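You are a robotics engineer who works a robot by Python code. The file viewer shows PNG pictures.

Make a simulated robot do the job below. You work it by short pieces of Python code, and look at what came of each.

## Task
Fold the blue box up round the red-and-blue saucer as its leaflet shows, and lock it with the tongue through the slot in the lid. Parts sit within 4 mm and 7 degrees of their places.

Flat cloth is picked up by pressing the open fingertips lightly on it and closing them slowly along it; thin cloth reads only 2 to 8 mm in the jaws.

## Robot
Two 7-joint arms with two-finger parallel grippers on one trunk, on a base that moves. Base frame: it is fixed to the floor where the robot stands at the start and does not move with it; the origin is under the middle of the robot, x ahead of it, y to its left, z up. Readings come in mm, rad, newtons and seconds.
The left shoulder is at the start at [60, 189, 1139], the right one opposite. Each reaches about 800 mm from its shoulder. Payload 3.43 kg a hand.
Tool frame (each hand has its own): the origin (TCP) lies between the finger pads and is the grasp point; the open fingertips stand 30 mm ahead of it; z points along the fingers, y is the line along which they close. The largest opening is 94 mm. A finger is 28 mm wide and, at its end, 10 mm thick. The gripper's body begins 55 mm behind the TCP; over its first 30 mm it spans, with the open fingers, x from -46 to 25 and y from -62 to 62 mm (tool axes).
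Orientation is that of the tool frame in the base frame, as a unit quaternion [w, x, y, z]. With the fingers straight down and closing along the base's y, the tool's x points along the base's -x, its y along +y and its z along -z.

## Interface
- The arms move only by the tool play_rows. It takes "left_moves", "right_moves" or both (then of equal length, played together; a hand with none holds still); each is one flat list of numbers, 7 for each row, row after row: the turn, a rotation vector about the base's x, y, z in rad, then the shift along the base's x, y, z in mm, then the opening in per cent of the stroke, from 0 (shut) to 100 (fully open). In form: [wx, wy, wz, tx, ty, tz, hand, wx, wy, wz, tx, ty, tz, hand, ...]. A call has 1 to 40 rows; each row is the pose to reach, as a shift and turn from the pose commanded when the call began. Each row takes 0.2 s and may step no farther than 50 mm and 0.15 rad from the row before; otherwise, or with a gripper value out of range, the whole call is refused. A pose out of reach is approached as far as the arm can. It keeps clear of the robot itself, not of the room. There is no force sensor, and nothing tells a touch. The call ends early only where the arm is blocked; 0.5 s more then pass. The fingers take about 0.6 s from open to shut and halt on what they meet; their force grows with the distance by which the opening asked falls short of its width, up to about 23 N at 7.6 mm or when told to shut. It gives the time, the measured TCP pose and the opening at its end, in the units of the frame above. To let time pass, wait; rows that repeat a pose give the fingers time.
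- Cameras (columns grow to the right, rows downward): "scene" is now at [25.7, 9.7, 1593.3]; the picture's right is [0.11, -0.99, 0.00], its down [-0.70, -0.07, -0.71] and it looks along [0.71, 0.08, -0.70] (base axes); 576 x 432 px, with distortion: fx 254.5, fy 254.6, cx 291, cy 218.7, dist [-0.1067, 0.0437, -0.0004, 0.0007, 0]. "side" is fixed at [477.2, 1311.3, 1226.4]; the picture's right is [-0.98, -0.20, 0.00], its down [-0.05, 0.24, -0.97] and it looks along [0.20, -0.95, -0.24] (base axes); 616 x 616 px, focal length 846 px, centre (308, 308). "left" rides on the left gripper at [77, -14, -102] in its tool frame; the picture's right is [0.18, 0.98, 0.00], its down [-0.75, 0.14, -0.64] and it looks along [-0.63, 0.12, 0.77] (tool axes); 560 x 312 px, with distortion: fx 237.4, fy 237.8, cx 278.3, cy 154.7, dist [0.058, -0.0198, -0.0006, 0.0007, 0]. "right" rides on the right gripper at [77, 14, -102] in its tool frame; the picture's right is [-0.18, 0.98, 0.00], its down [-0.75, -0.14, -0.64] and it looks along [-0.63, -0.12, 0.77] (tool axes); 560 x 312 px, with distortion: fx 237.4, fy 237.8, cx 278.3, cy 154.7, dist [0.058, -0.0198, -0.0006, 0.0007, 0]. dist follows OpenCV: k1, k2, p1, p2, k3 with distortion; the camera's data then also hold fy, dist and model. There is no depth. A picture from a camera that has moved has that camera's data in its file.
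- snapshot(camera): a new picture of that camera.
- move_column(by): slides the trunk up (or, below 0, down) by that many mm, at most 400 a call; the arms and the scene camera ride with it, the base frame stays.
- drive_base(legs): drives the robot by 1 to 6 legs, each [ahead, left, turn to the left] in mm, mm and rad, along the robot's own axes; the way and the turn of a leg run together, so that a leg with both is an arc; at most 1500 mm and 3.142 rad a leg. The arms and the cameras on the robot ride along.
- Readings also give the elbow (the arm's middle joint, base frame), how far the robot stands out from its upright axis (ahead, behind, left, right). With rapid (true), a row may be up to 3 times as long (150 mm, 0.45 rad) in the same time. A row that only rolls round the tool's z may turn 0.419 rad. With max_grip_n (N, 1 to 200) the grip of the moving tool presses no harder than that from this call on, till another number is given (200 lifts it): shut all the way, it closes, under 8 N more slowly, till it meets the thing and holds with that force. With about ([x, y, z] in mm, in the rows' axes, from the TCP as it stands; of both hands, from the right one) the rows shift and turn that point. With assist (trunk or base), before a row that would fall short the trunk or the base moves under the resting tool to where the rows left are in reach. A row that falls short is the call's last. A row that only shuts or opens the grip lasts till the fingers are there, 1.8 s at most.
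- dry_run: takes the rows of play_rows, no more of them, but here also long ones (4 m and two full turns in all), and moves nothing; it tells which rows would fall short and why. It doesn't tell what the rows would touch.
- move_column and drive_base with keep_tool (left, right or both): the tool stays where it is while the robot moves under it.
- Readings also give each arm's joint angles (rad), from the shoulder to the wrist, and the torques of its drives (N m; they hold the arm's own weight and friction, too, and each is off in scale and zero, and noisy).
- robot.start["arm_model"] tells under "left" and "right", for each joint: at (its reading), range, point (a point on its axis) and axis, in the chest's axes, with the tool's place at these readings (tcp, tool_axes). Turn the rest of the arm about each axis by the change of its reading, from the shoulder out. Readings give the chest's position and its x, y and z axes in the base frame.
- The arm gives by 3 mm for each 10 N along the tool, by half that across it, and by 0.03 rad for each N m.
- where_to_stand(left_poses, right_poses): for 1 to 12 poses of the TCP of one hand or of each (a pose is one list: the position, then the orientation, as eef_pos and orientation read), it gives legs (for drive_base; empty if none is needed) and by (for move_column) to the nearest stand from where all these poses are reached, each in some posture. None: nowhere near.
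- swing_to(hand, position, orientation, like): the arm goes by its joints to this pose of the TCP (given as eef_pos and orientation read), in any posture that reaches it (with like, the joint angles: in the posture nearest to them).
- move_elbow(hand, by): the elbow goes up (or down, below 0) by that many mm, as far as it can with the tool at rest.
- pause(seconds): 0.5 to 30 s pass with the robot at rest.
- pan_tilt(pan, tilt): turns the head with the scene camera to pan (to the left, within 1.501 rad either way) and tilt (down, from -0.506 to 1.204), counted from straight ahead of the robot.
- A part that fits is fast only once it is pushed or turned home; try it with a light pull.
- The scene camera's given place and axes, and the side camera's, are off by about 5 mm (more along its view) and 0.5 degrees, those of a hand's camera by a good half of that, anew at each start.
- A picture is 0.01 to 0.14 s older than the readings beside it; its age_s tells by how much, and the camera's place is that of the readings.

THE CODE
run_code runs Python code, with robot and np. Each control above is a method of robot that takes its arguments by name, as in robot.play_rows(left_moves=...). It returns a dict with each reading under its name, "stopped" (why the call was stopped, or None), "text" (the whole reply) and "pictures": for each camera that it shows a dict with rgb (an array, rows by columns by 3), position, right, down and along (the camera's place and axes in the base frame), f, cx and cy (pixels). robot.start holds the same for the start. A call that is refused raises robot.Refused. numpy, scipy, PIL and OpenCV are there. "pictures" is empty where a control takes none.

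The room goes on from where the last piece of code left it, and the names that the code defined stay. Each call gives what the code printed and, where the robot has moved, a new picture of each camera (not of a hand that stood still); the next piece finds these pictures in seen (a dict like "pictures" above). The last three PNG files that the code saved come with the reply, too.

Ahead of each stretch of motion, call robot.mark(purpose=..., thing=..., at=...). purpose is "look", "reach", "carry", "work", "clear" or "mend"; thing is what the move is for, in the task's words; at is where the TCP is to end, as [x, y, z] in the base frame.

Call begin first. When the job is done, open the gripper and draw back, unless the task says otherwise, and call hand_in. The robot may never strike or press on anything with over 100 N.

Request:
begin()

```text
The code runs in /workdir/runs/start0.
time: 0.0
left_eef_pos: [418.7, 287.3, 1098.3]
left_orientation: [-0.002, 0.001, 1.0, 0.0]
left_gripper_width: 94.0
left_joint angles: [0.265, 0.297, 0.019, 1.866, 0.0, 0.96, -0.265]
left_joint torques: [0.07, -9.5, -6.97, -5.16, 0.03, 0.09, -0.09]
left_elbow: [184.0, 225.1, 1430.2]
right_eef_pos: [342.2, -70.4, 1087.5]
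right_orientation: [-0.001, 0.0, 1.0, 0.0]
right_gripper_width: 93.9
right_joint angles: [-0.396, 0.059, 0.173, 2.059, 0.0, 0.852, 0.396]
right_joint torques: [0.22, -8.57, -6.39, -4.27, -0.03, 0.14, -0.01]
right_elbow: [131.8, -155.8, 1442.5]
trunk travel left (down, up): [-711.0, 279.0]
robot x, y, heading: [0.7, -0.9, -0.004]
stands out: [467.0, 230.0, 349.0, 274.0]
chest position: [1.7, 0.0, 1138.3]
chest axes: [[1.0, 0.0, -0.0011], [0.0, 1.0, -0.0005], [0.0011, 0.0005, 1.0]]
head pan, tilt: [0.106, 0.773]
at 0 s; pictures: scene, right, left, side
```

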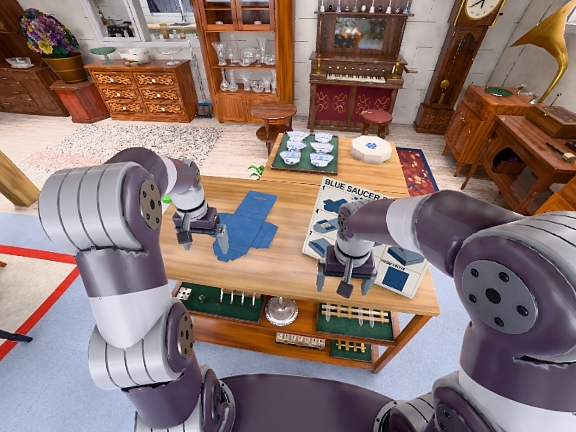

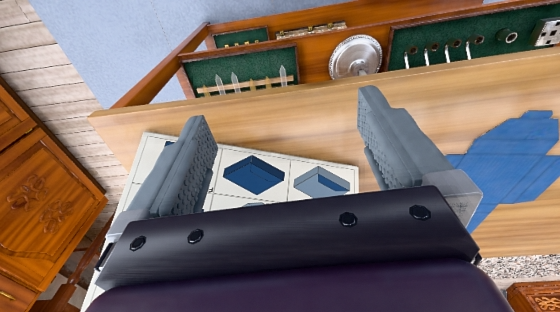

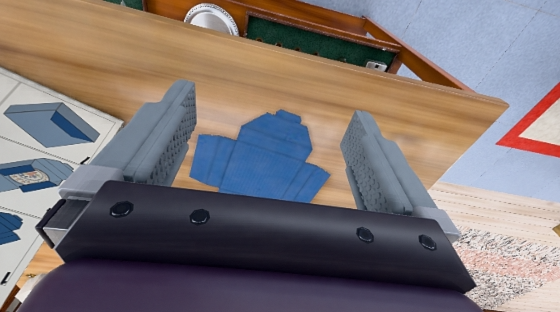

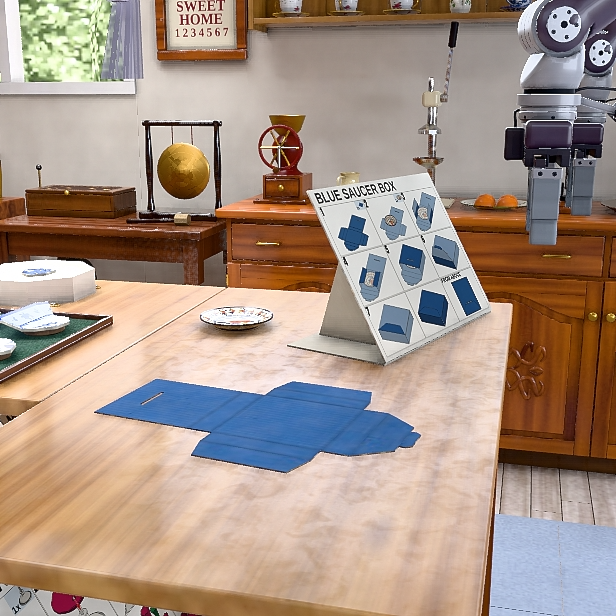

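```python
from PIL import Image
import cv2, json
P=robot.start['pictures']
for k,v in P.items():
    print(k,{a:(b if a!='rgb' else b.shape) for a,b in v.items()})
print({k:v for k,v in robot.start.items() if k not in ('pictures','text')})
def crop(p,box,s,name):
    im=Image.fromarray(p['rgb']).crop(box); im=im.resize((int(im.width*s),int(im.height*s)),Image.LANCZOS); im.save(name)
crop(P['side'],(290,160,510,380),5,'a.png')
crop(P['side'],(80,290,440,490),3.5,'b.png')
crop(P['scene'],(150,120,450,320),4,'c.png')
```

```text
scene {'position': array([  25.7,    9.7, 1593.3]), 'right': array([ 1.059e-01, -9.944e-01,  4.000e-04]), 'down': array([-0.6952, -0.0743, -0.7149]), 'along': array([ 0.7109,  0.0754, -0.6992]), 'f': 254.5, 'cx': 291.0, 'cy': 218.7, 'fy': 254.6, 'dist': array([-0.1067,  0.0437, -0.0004,  0.0007,  0.    ]), 'model': 'radial', 'age_s': 0.135, 'rgb': (432, 576, 3)}
right {'position': array([ 265.6,  -55.3, 1189.3]), 'right': array([1.828e-01, 9.831e-01, 3.000e-04]), 'down': array([ 0.7543, -0.1405,  0.6414]), 'along': array([ 0.6306, -0.1171, -0.7672]), 'f': 237.4, 'cx': 278.3, 'cy': 154.7, 'fy': 237.8, 'dist': array([ 0.058 , -0.0198, -0.0006,  0.0007,  0.    ]), 'model': 'radial', 'age_s': 0.128, 'rgb': (312, 560, 3)}
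left {'position': array([ 341. ,  272.1, 1200. ]), 'right': array([-0.1857,  0.9826,  0.001 ]), 'down': array([0.7545, 0.1419, 0.6407]), 'along': array([ 0.6295,  0.1197, -0.7678]), 'f': 237.4, 'cx': 278.3, 'cy': 154.7, 'fy': 237.8, 'dist': array([ 0.058 , -0.0198, -0.0006,  0.0007,  0.    ]), 'model': 'radial', 'age_s': 0.132, 'rgb': (312, 560, 3)}
side {'position': array([ 477.2, 1311.3, 1226.4]), 'right': array([-0.9795, -0.2014,  0.    ]), 'down': array([-0.0486,  0.2364, -0.9704]), 'along': array([ 0.1955, -0.9506, -0.2413]), 'f': 846.2, 'cx': 308.0, 'cy': 308.0, 'age_s': 0.132, 'rgb': (616, 616, 3)}
{'stopped': None, 'time': 0.0, 'left_eef_pos': [418.7, 287.3, 1098.3], 'left_orientation': [-0.002, 0.001, 1.0, 0.0], 'left_gripper_width': 94.0, 'left_joint angles': [0.265, 0.297, 0.019, 1.866, 0.0, 0.96, -0.265], 'left_joint torques': [0.07, -9.5, -6.97, -5.16, 0.03, 0.09, -0.09], 'left_elbow': [184.0, 225.1, 1430.2], 'right_eef_pos': [342.2, -70.4, 1087.5], 'right_orientation': [-0.001, 0.0, 1.0, 0.0], 'right_gripper_width': 93.9, 'right_joint angles': [-0.396, 0.059, 0.173, 2.059, 0.0, 0.852, 0.396], 'right_joint torques': [0.22, -8.57, -6.39, -4.27, -0.03, 0.14, -0.01], 'right_elbow': [131.8, -155.8, 1442.5], 'trunk travel left (down, up)': [-711.0, 279.0], 'robot x, y, heading': [0.7, -0.9, -0.004], 'stands out': [467.0, 230.0, 349.0, 274.0], 'chest position': [1.7, 0.0, 1138.3], 'chest axes': [[1.0, 0.0, -0.0011], [0.0, 1.0, -0.0005], [0.0011, 0.0005, 1.0]], 'head pan, tilt': [0.106, 0.773], 'arm_model': {'left': {'at': [0.26529, 0.29723, 0.01868, 1.86558, 0.0, 0.96011, -0.26529], 'range': [[-2.25147, 2.25147], [-0.31416, 2.70526], [-0.45379, 1.65806], [0.03491, 2.56563], [-2.86234, 2.86234], [-2.00713, 0.95993], [-3.00197, 3.00197]], 'point': [[58.8, 188.3, -99.4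], [58.7, 188.2, 0.6], [103.4, 200.3, 152.4], [182.7, 221.8, 292.7], [270.3, 245.7, 271.6], [415.8, 285.2, 166.3], [415.9, 285.3, 96.3]], 'axis': [[-0.0011, -0.0005, 1.0], [-0.2622, 0.965, 0.0002], [-0.2622, 0.965, 0.0002], [-0.2622, 0.965, 0.0002], [-0.7913, -0.2152, 0.5724], [-0.2622, 0.965, 0.0003], [-0.0013, -0.0006, 1.0]], 'slides': [False, False, False, False, False, False, False], 'tcp': [416.1, 285.4, -38.7], 'tool_axes': [[-1.0, 0.0, -0.0013], [0.0, 1.0, 0.0006], [0.0013, 0.0006, -1.0]]}, 'right': {'at': [-0.39689, 0.05847, 0.17226, 2.05966, -0.00017, 0.85102, 0.39671], 'range': [[-2.25147, 2.25147], [-0.31416, 2.70526], [-0.45379, 1.65806], [0.03491, 2.56563], [-2.86234, 2.86234], [-2.00713, 0.95993], [-3.00197, 3.00197]], 'point': [[58.8, -189.4, -99.6], [58.7, -189.4, 0.4], [67.1, -185.9, 158.9], [131.6, -158.9, 305.6], [212.7, -124.9, 274.7], [340.4, -71.4, 153.6], [340.5, -71.4, 83.6]], 'axis': [[0.0011, 0.0005, -1.0], [-0.3865, 0.9223, 0.0001], [-0.3865, 0.9223, 0.0001], [-0.3865, 0.9223, 0.0001], [0.6943, 0.291, -0.6582], [-0.3866, 0.9223, 0.0], [0.0011, 0.0005, -1.0]], 'slides': [False, False, False, False, False, False, False], 'tcp': [340.7, -71.3, -51.4], 'tool_axes': [[-1.0, -0.0001, -0.0011], [-0.0001, 1.0, 0.0005], [0.0011, 0.0005, -1.0]]}}}
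at 0 s; pictures: a.png, b.png, c.png
```

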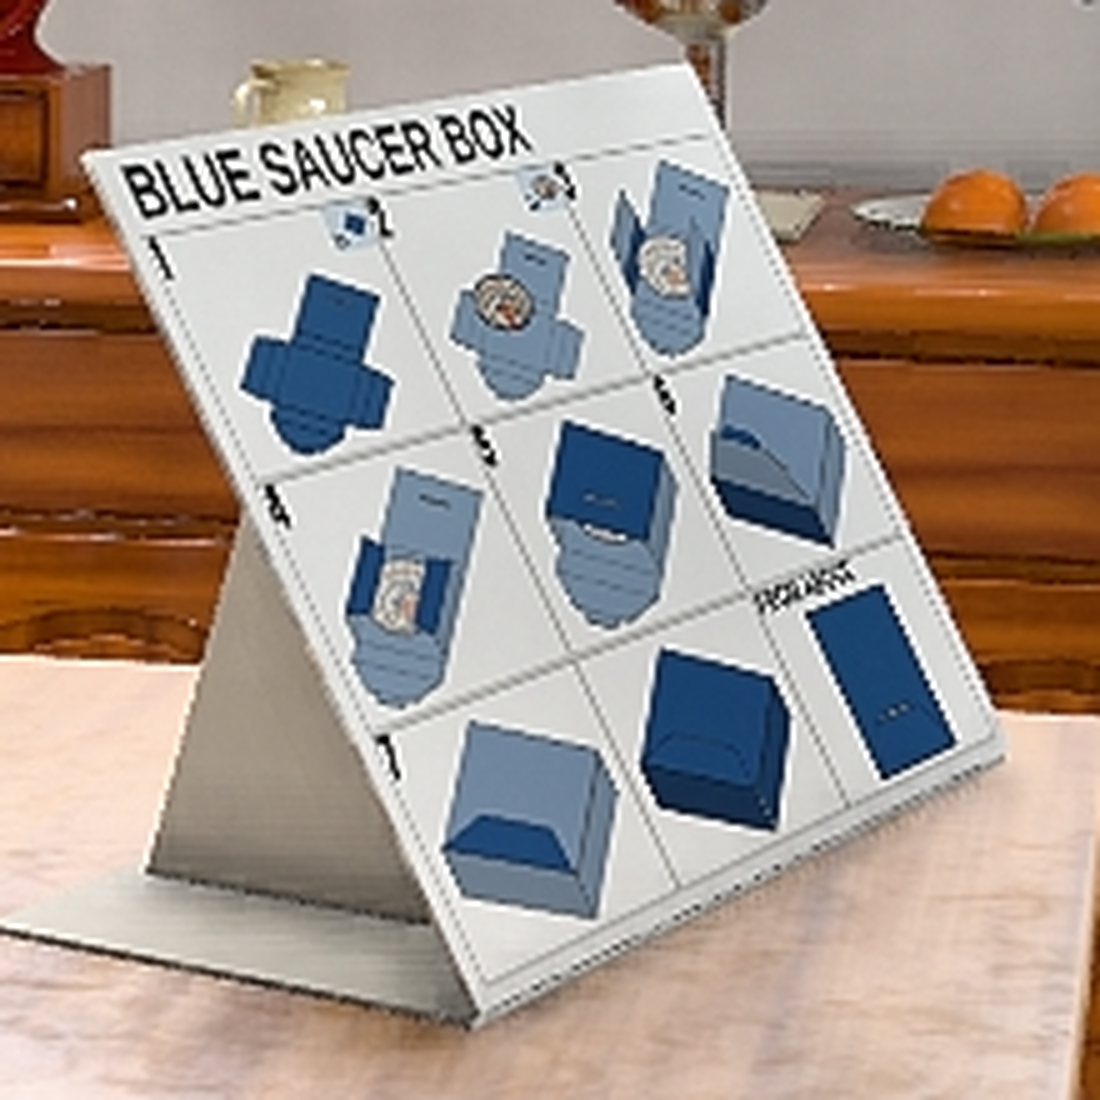

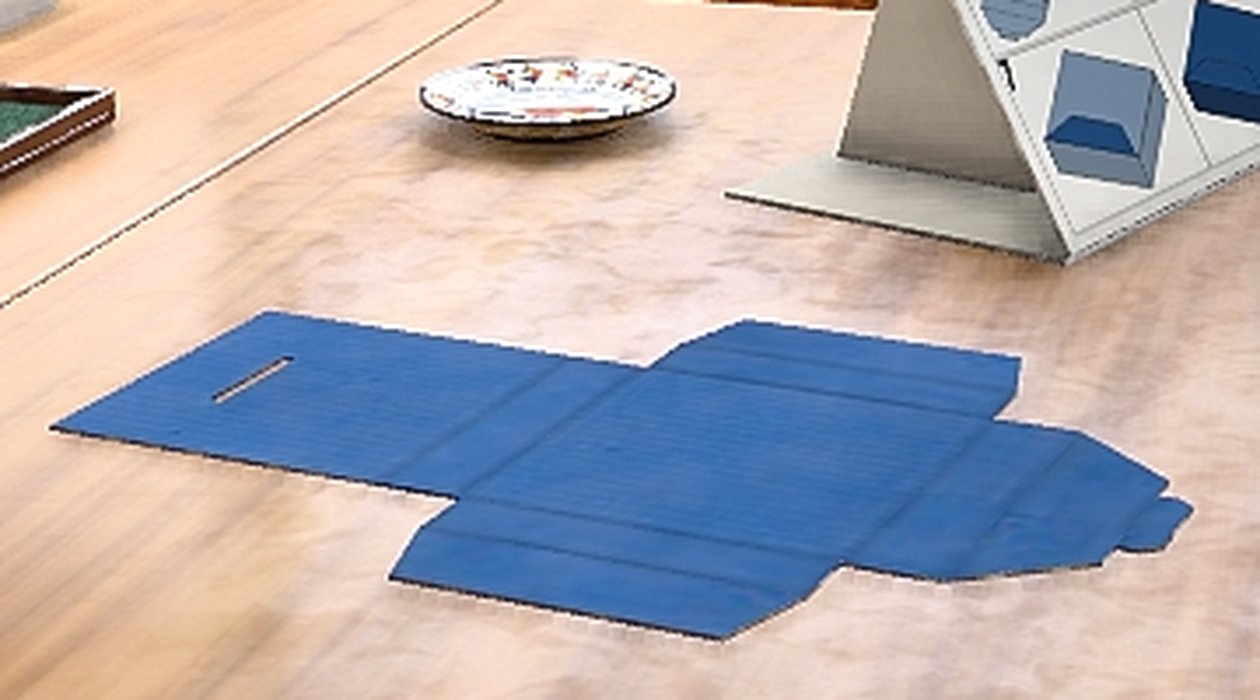

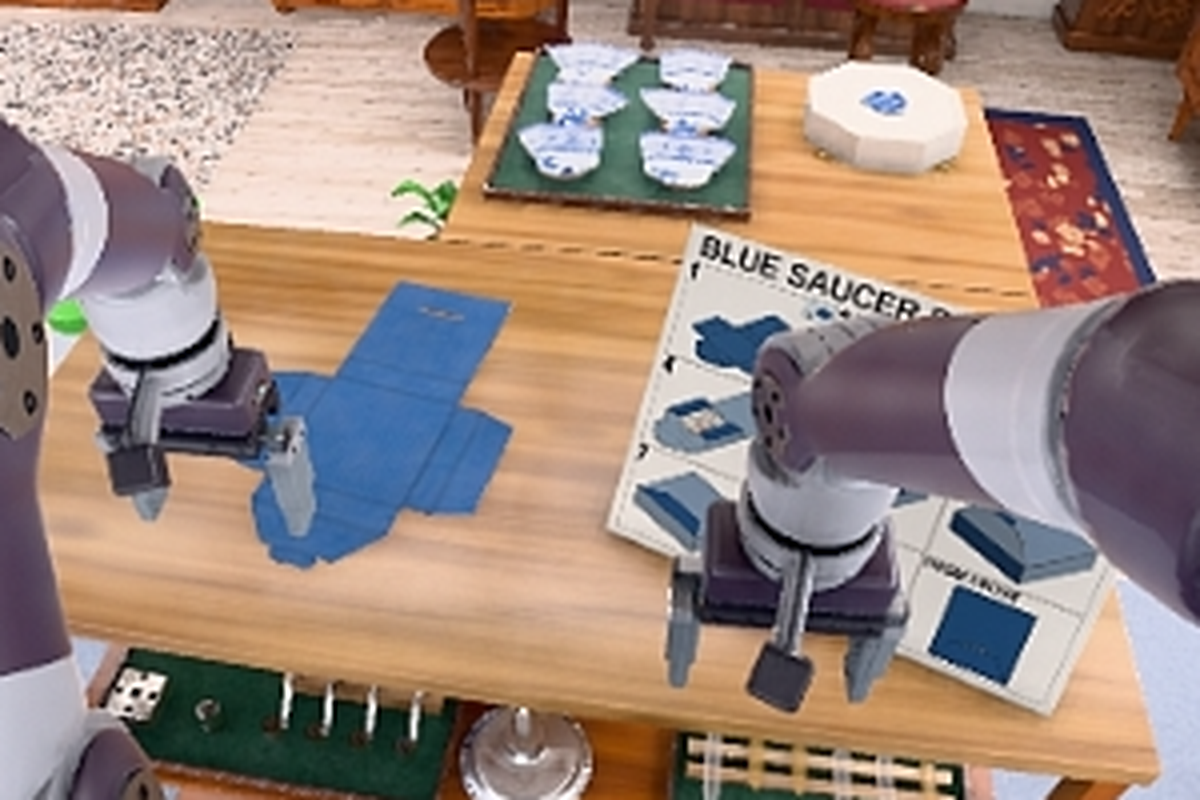

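```python
def avg(cam,n=4):
    ps=[robot.snapshot(camera=cam)['pictures'][cam] for i in range(n)]
    p=dict(ps[-1]); p['rgb']=np.mean([q['rgb'].astype(float) for q in ps],0).round().astype(np.uint8); return p
S0=avg('side',4)
print(np.abs(S0['rgb'].astype(int)-P['side']['rgb']).mean())
src=np.float32([[290+85/5,160+155/5],[290+690/5,160+65/5],[290+1003/5,160+760/5],[290+478/5,160+1022/5]])-0.5
W,H=1300,1200
M=cv2.getPerspectiveTransform(src,np.float32([[0,0],[W,0],[W,H],[0,H]]))
Image.fromarray(cv2.warpPerspective(S0['rgb'],M,(W,H),flags=cv2.INTER_CUBIC)).save('a.png')
def K(p): return np.array([[p['f'],0,p['cx']],[0,p.get('fy',p['f']),p['cy']],[0,0,1.]])
def Rm(p): return np.array([p['right'],p['down'],p['along']],float)
def ray(p,u,v):
    d=p.get('dist',None)
    if d is None: x=np.array([(u-p['cx'])/p['f'],(v-p['cy'])/p['f']])
    else: x=cv2.undistortPointsIter(np.array([[[u,v]]],float),K(p),np.array(d,float),None,None,(3,100,1e-9))[0,0]
    r=Rm(p).T@np.array([x[0],x[1],1]); return r/np.linalg.norm(r)
def onz(p,u,v,z):
    r=ray(p,u,v); o=np.array(p['position'],float); return o+r*(z-o[2])/r[2]
def proj(p,X):
    X=np.atleast_2d(np.array(X,float)); c=(X-np.array(p['position']))@Rm(p).T
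    x=c[:,0]/c[:,2]; y=c[:,1]/c[:,2]
    d=p.get('dist',None)
    if d is not None:
        k1,k2,p1,p2,k3=d; r2=x*x+y*y; f=1+k1*r2+k2*r2**2+k3*r2**3
        x,y=x*f+2*p1*x*y+p2*(r2+2*x*x), y*f+p1*(r2+2*y*y)+2*p2*x*y
    return np.stack([x*p['f']+p['cx'],y*p.get('fy',p['f'])+p['cy']],1)
def tri(obs):
    A=np.zeros((3,3));b=np.zeros(3)
    for p,u,v in obs:
        r=ray(p,u,v);Q=np.eye(3)-np.outer(r,r);A+=Q;b+=Q@np.array(p['position'])
    X=np.linalg.solve(A,b)
    return X,[np.round(proj(p,X)[0]-[u,v],1) for p,u,v in obs]
sc=P['scene'];sd=P['side']
def b(x,y): return (80+x/3.5-.5,290+y/3.5-.5)
def c(x,y): return (150+x/4-.5,120+y/4-.5)
for n,a1,a2 in [('lidL',b(50,429),c(400,282)),('lidR',b(266,311),c(512,303)),('flapR far',b(746,320),c(513,428)),('flapR near',b(1021,358),c(474,514)),('baseR near',b(996,420),c(403,507)),('leaf bl',b(1068,262),c(608,528))]:
    print(n,tri([(sd,*a1),(sc,*a2)]))
```

```text
2.0191089348962725
lidL (array([981.36915432, 316.38141212, 819.48577329]), [array([-3.1, -4. ]), array([-0.1,  1.4])])
lidR (array([950.17523792, 172.95850754, 822.56737609]), [array([-3.2, -4. ]), array([-0.1,  1.6])])
flapR far (array([746.42924052, 142.93365306, 822.19126478]), [array([-3.7, -3.8]), array([-0.3,  1.9])])
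flapR near (array([627.25530033, 164.57818556, 821.66295956]), [array([-4.8, -4.3]), array([-0.5,  2.3])])
baseR near (array([628.14118162, 235.07174095, 821.06595612]), [array([-5.4, -4.7]), array([-0.5,  2.4])])
leaf bl (array([623.03526601,  34.62607138, 822.63733279]), [array([-4.5, -4. ]), array([-0.5,  2.4])])
at 0 s; pictures: a.png
```

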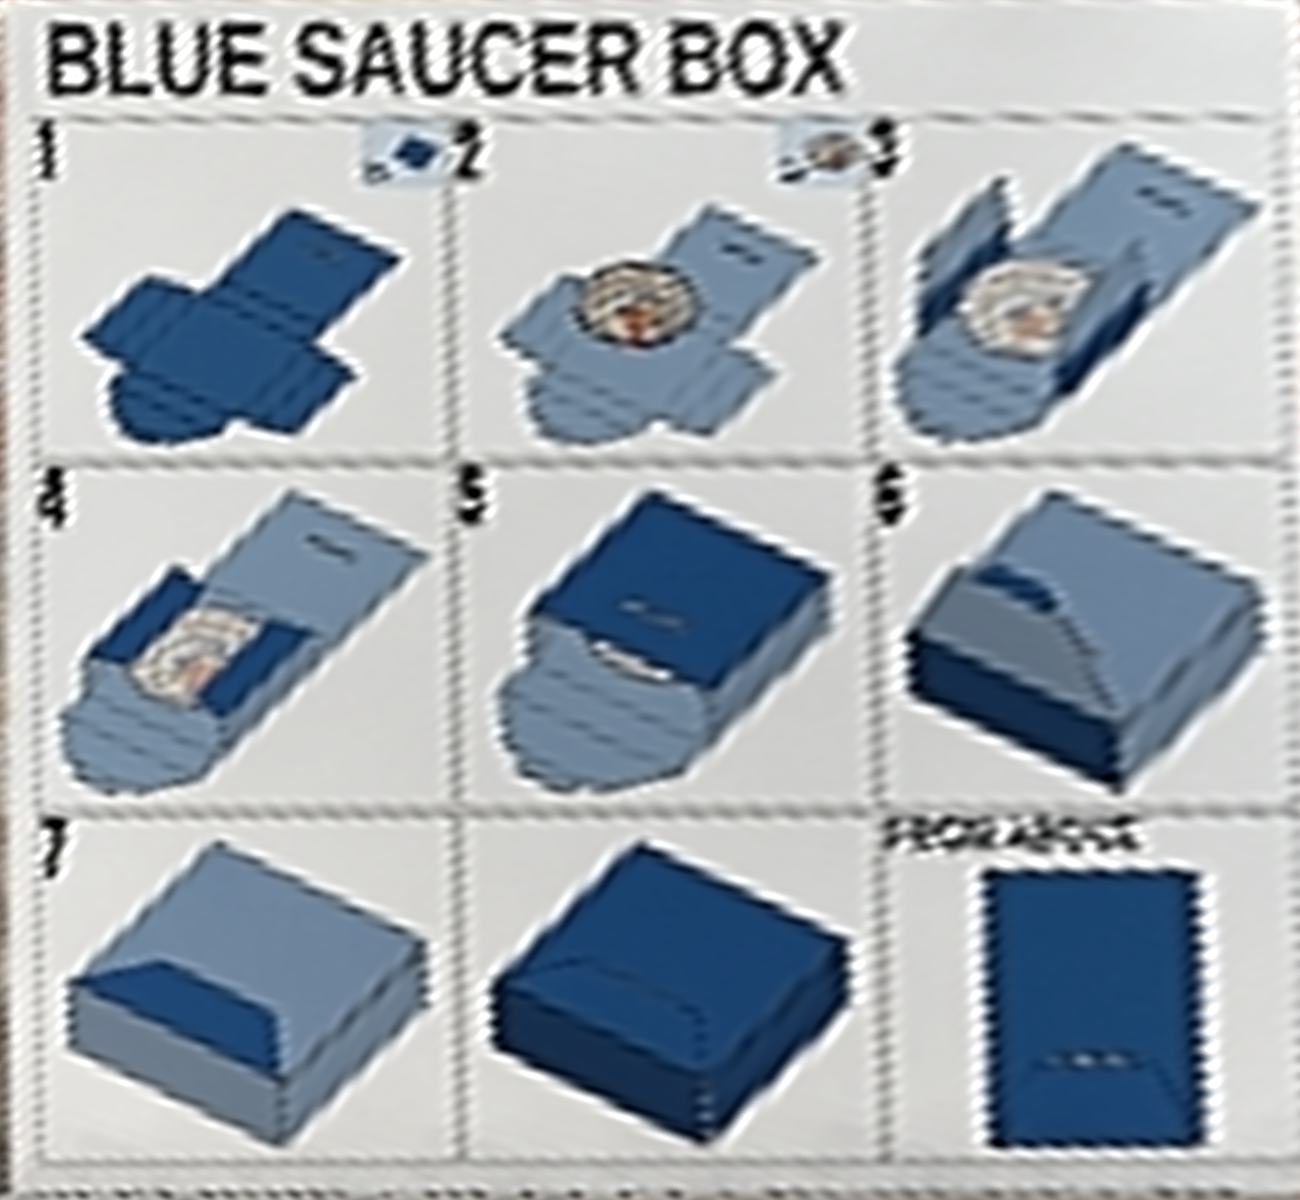

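```python
def ortho(p,z,x0,x1,y0,y1,s,name=None,grid=50,interp=cv2.INTER_CUBIC):
    # picture: up = +x, left = +y
    xs=np.arange(x1,x0,-1/s); ys=np.arange(y1,y0,-1/s)
    Y,X=np.meshgrid(ys,xs)
    pts=np.stack([X.ravel(),Y.ravel(),np.full(X.size,z)],1)
    uv=proj(p,pts).astype(np.float32)
    dep=(pts-np.array(p['position']))@np.array(p['along'])
    uv[dep<=0]=-100
    im=cv2.remap(p['rgb'],uv[:,0].reshape(X.shape),uv[:,1].reshape(X.shape),interp)
    im=np.ascontiguousarray(im)
    if grid:
        for x in np.arange(np.ceil(x0/grid)*grid,x1,grid):
            r=int(round((x1-x)*s)); cv2.line(im,(0,r),(12,r),(255,0,0),1); cv2.putText(im,str(int(x)),(14,r+4),0,0.4,(255,0,0),1)
            for y in np.arange(np.ceil(y0/grid)*grid,y1,grid):
                cv2.drawMarker(im,(int(round((y1-y)*s)),r),(255,255,0),cv2.MARKER_CROSS,5,1)
        for y in np.arange(np.ceil(y0/grid)*grid,y1,grid):
            cc=int(round((y1-y)*s)); cv2.line(im,(cc,0),(cc,12),(255,0,0),1); cv2.putText(im,str(int(y)),(cc-12,24),0,0.4,(255,0,0),1)
    if name: Image.fromarray(im).save(name)
    return im
C0=avg('scene',4); L0=avg('left',4); R0=avg('right',4)
ortho(S0,821,350,1200,-450,700,1.1,'a.png');
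ortho(C0,821,350,1200,-450,700,1.1,'b.png');
ortho(L0,821,350,1200,-450,700,1.1,'c.png');
```

```text
at 0 s; pictures: a.png, b.png, c.png
```

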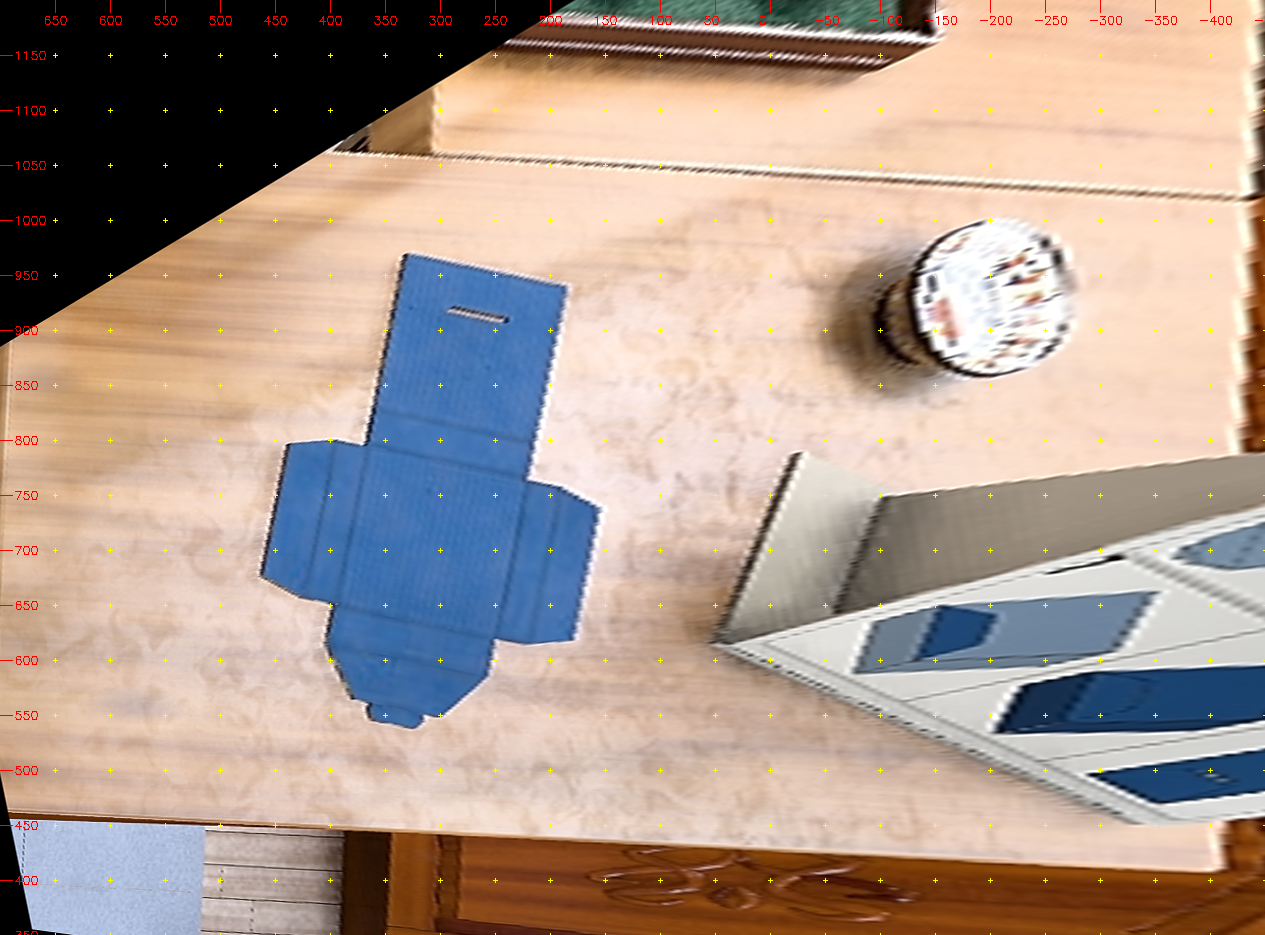

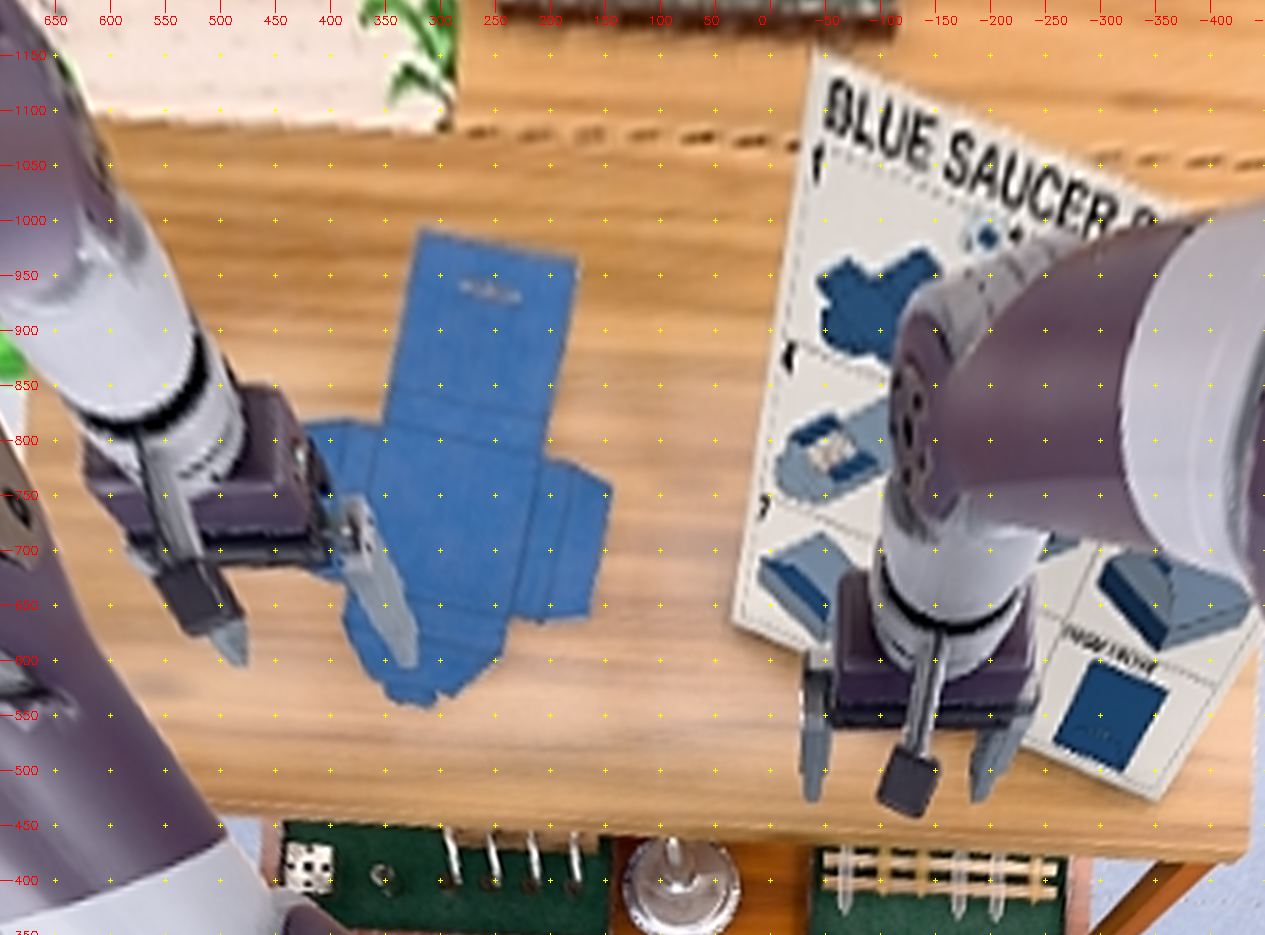

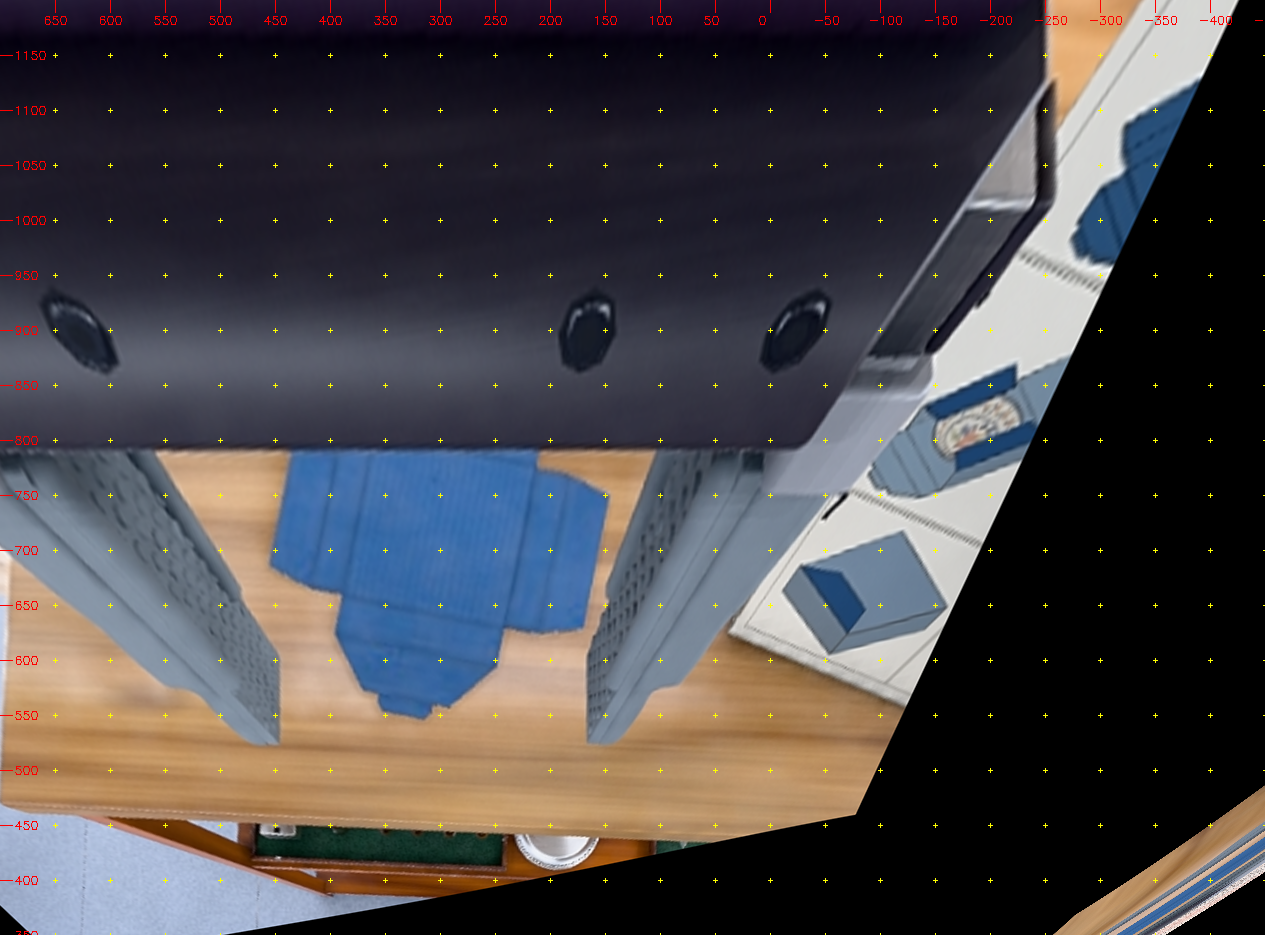

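```python
S0=avg('side',12)
crop(S0,(85,365,265,480),7,'a.png')
crop(S0,(250,370,430,485),7,'b.png')
crop(S0,(490,60,616,260),6,'c.png')
```

```text
at 0 s; pictures: a.png, b.png, c.png
```

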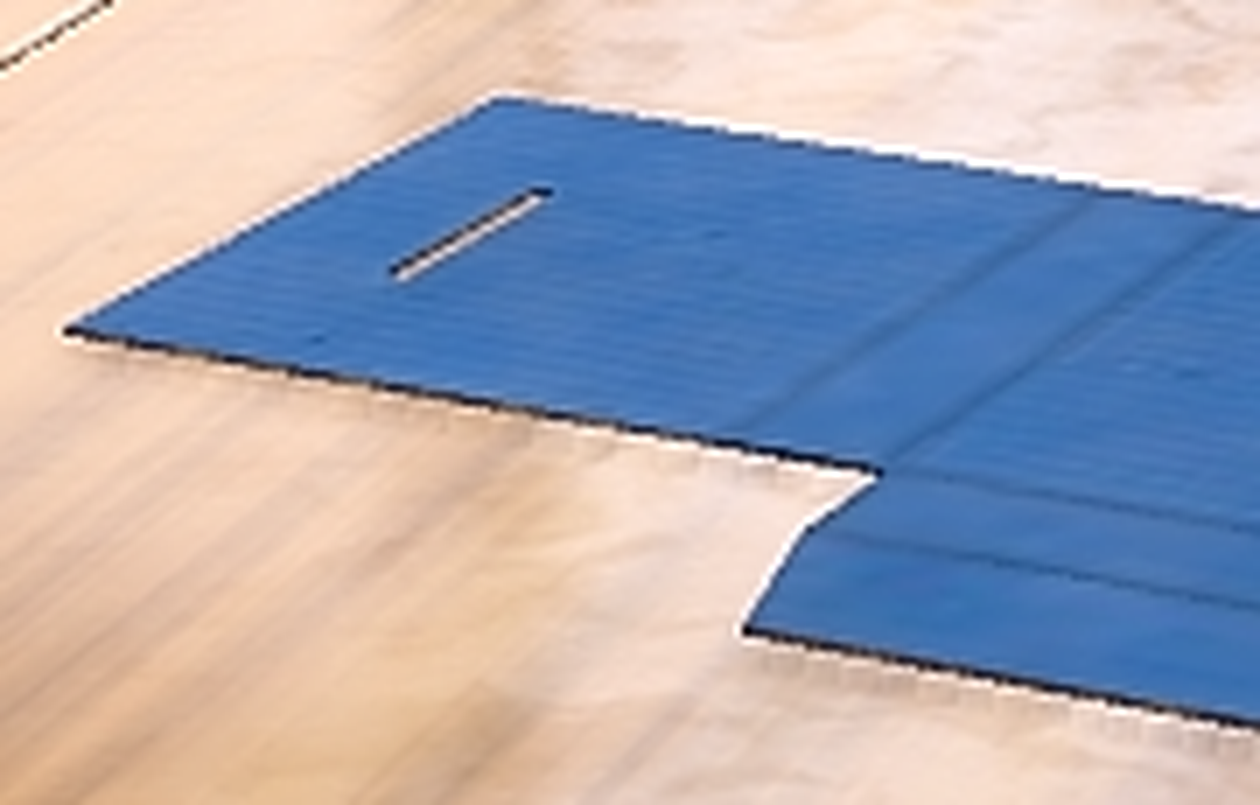

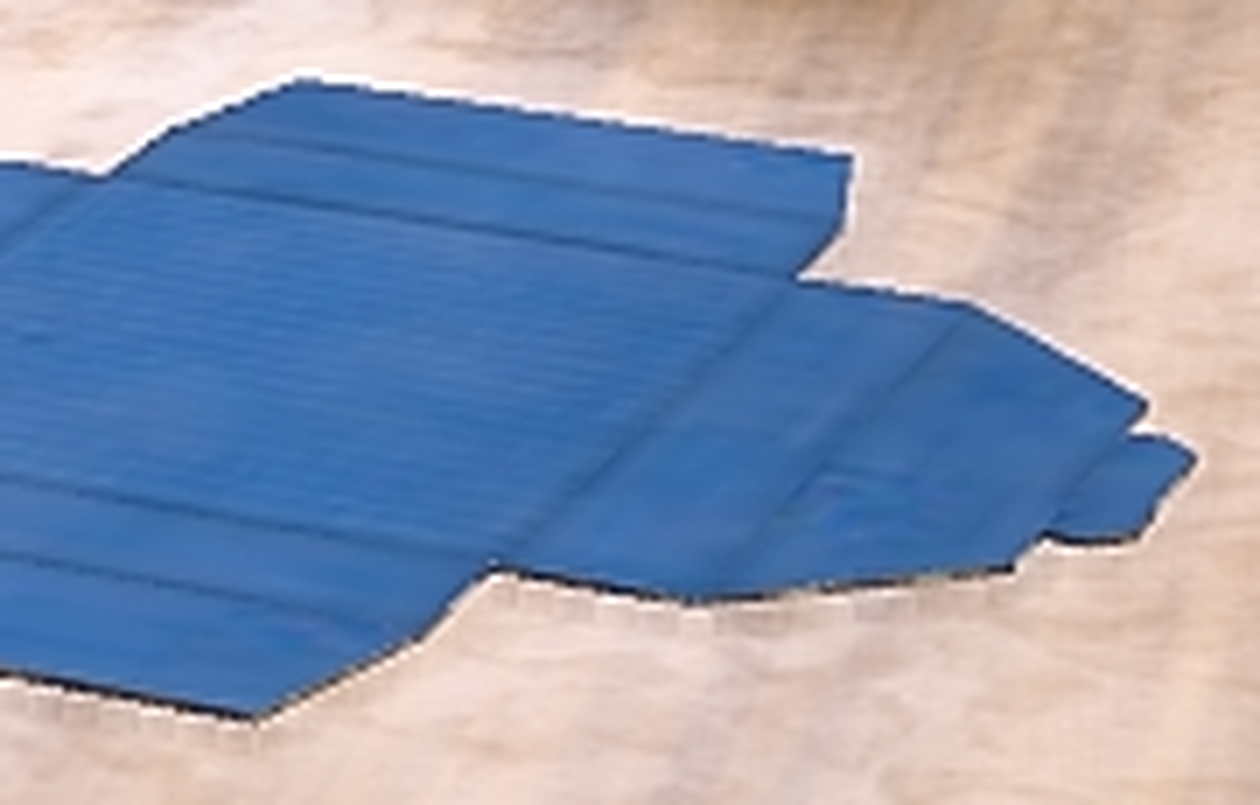

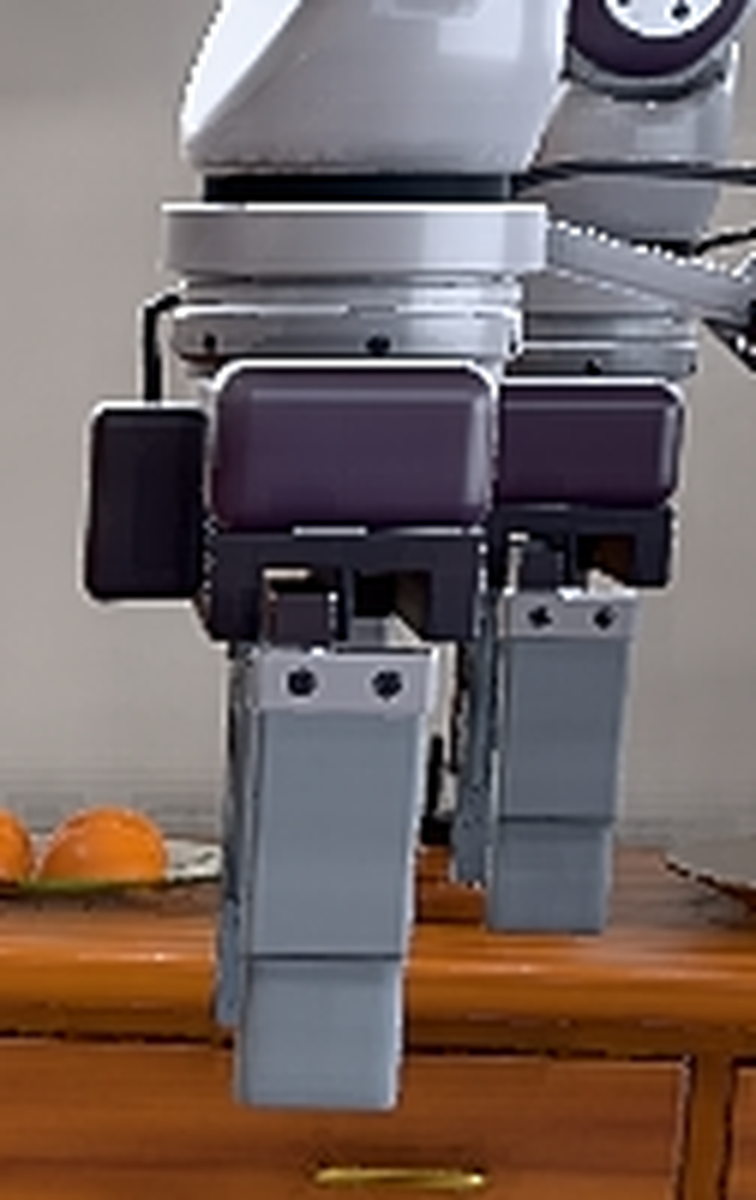

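```python
L0=avg('left',8); R0=avg('right',8)
crop(L0,(30,60,280,260),5,'a.png')
crop(L0,(260,80,510,280),5,'b.png')
crop(R0,(80,70,500,280),3,'c.png')
```

```text
at 0 s; pictures: a.png, b.png, c.png
```

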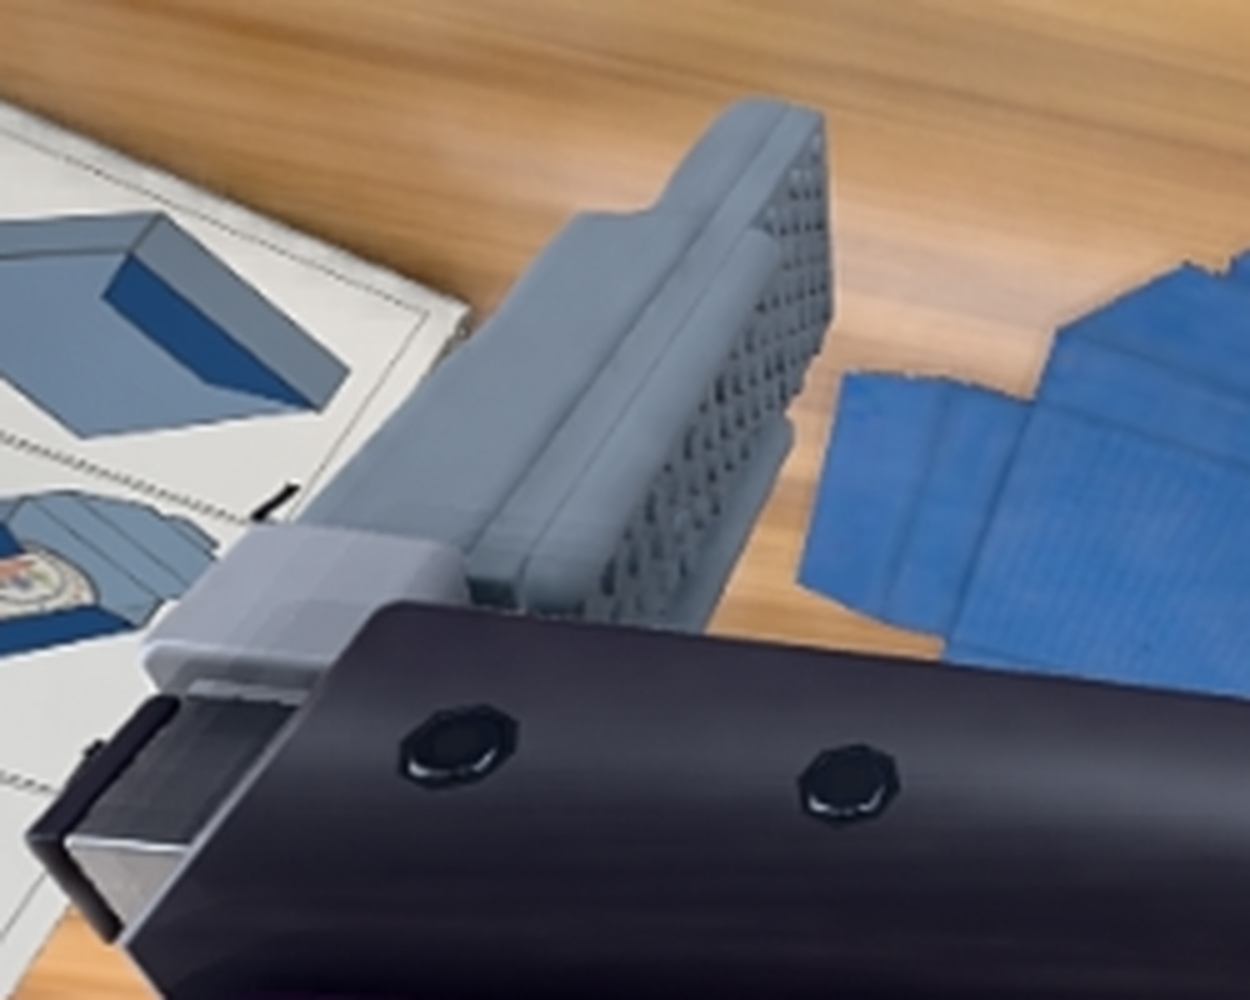

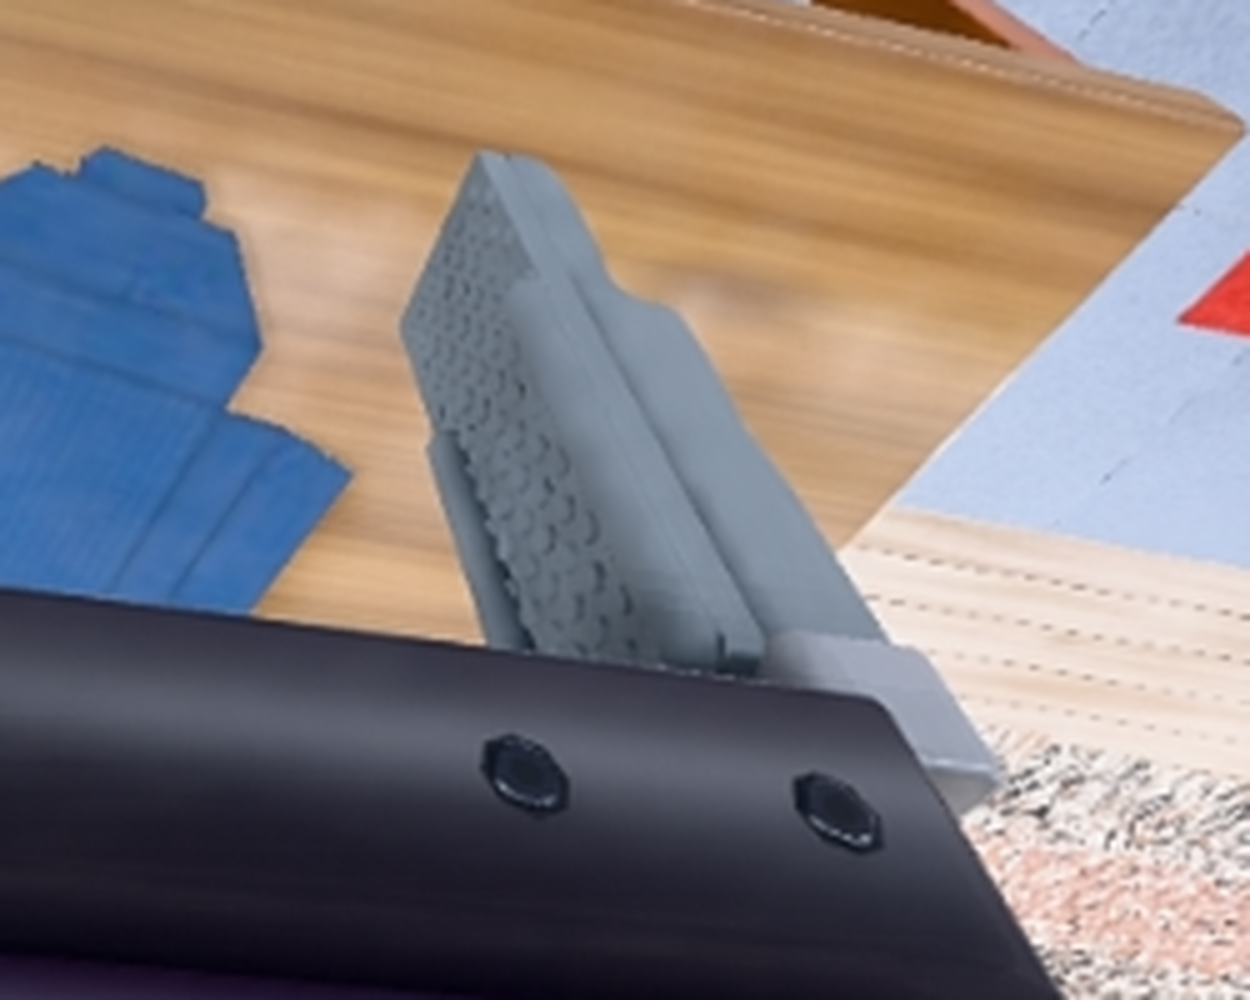

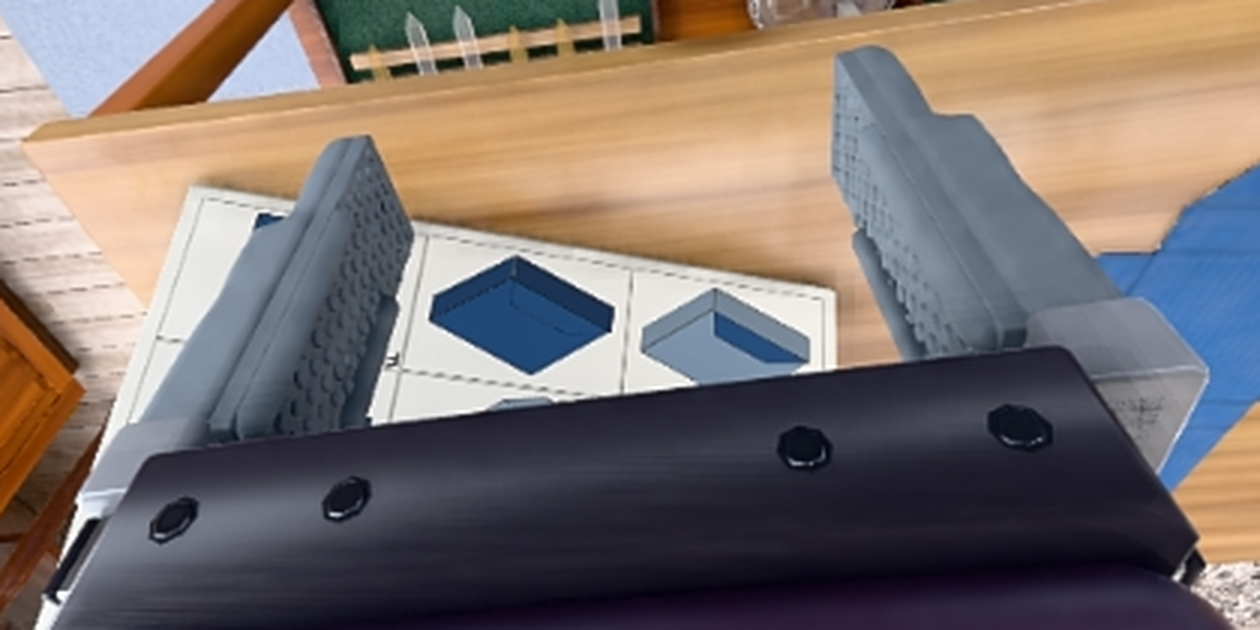

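```python
from scipy.spatial.transform import Rotation as Rot
def a5(x,y): return (290+x/5-.5,160+y/5-.5)
print('leaf TL',tri([(S0,*a5(85,155)),(C0,*c(695,225))]))
print('leaf BR',tri([(S0,*a5(1003,760)),(C0,*c(1050,714)),(R0,80+192/3-.5,70+186/3-.5)]))
print('leaf BL',tri([(S0,*a5(478,1022)),(C0,*c(608,528)),(R0,80+835/3-.5,70+288/3-.5),(L0,30+470/5-.5,60+303/5-.5)]))
print('table FR',tri([(S0,512.5,303),(C0,*c(1158,772)),(R0,80+25/3-.5,70+141/3-.5)]))
for nm,(l1,s1) in {'flapR near':((30+845/5-.5,60+373/5-.5),(250+852/7-.5,370+157/7-.5)),'flapR far':((30+798/5-.5,60+583/5-.5),(250+298/7-.5,370+78/7-.5)),'flapL near':((260+352/5-.5,80+474/5-.5),(250+256/7-.5,370+714/7-.5))}.items():
    print(nm,tri([(L0,*l1),(S0,*s1)]))
crop(S0,(190,295,285,340),12,'a.png')
crop(C0,(140,250,460,432),4,'b.png')
def quat(R):
    q=Rot.from_matrix(R).as_quat(); return [float(q[3]),float(q[0]),float(q[1]),float(q[2])]
def toR(q): return Rot.from_quat([q[1],q[2],q[3],q[0]]).as_matrix()
def frame(z,y):
    z=np.array(z,float);z/=np.linalg.norm(z);y=np.array(y,float);y=y-z*(y@z);y/=np.linalg.norm(y)
    return np.stack([np.cross(y,z),y,z],1)
Rdown=frame([0,0,-1],[0,1,0])
for x in (700,800,850,900,950):
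    r=robot.where_to_stand(left_poses=[[x,450,852]+quat(Rdown)],right_poses=[[x,150,852]+quat(Rdown)])
    print(x,r['text'])
```

```text
leaf TL (array([ 757.00679769,  -24.03031644, 1085.57544341]), [array([-1.7, -2.5]), array([-0.1,  1.4])])
leaf BR (array([ 462.24730541, -345.00470921,  823.93307447]), [array([-5.5, -3.6]), array([-1.3,  2.6]), array([-2.2, -1.8])])
leaf BL (array([621.35028   ,  40.16751063, 825.47197071]), [array([-4.2, -4.1]), array([-1.9,  2.2]), array([-2.5, -0.3]), array([-0.8,  0.4])])
table FR (array([ 417.30476884, -422.64833031,  823.61168819]), [array([-5.4, -2.9]), array([-1.6,  2.5]), array([-3.7, -1.9])])
flapR near (array([622.99540703, 172.01313421, 821.51453475]), [array([ 0.7, -2.5]), array([-2.6, -2.4])])
flapR far (array([742.74096101, 148.98767216, 822.15220013]), [array([ 0.5, -1.7]), array([-1.6, -2.1])])
flapL near (array([681.52639005, 454.09521447, 820.52999633]), [array([ 0.4, -1.7]), array([-2.5, -2.5])])
700 legs: [[150.0, 300.0, 0.0]]
by: -100.0
800 legs: None
by: None
850 legs: None
by: None
900 legs: None
by: None
950 legs: None
by: None
at 0 s; pictures: scene, side, a.png, b.png
```

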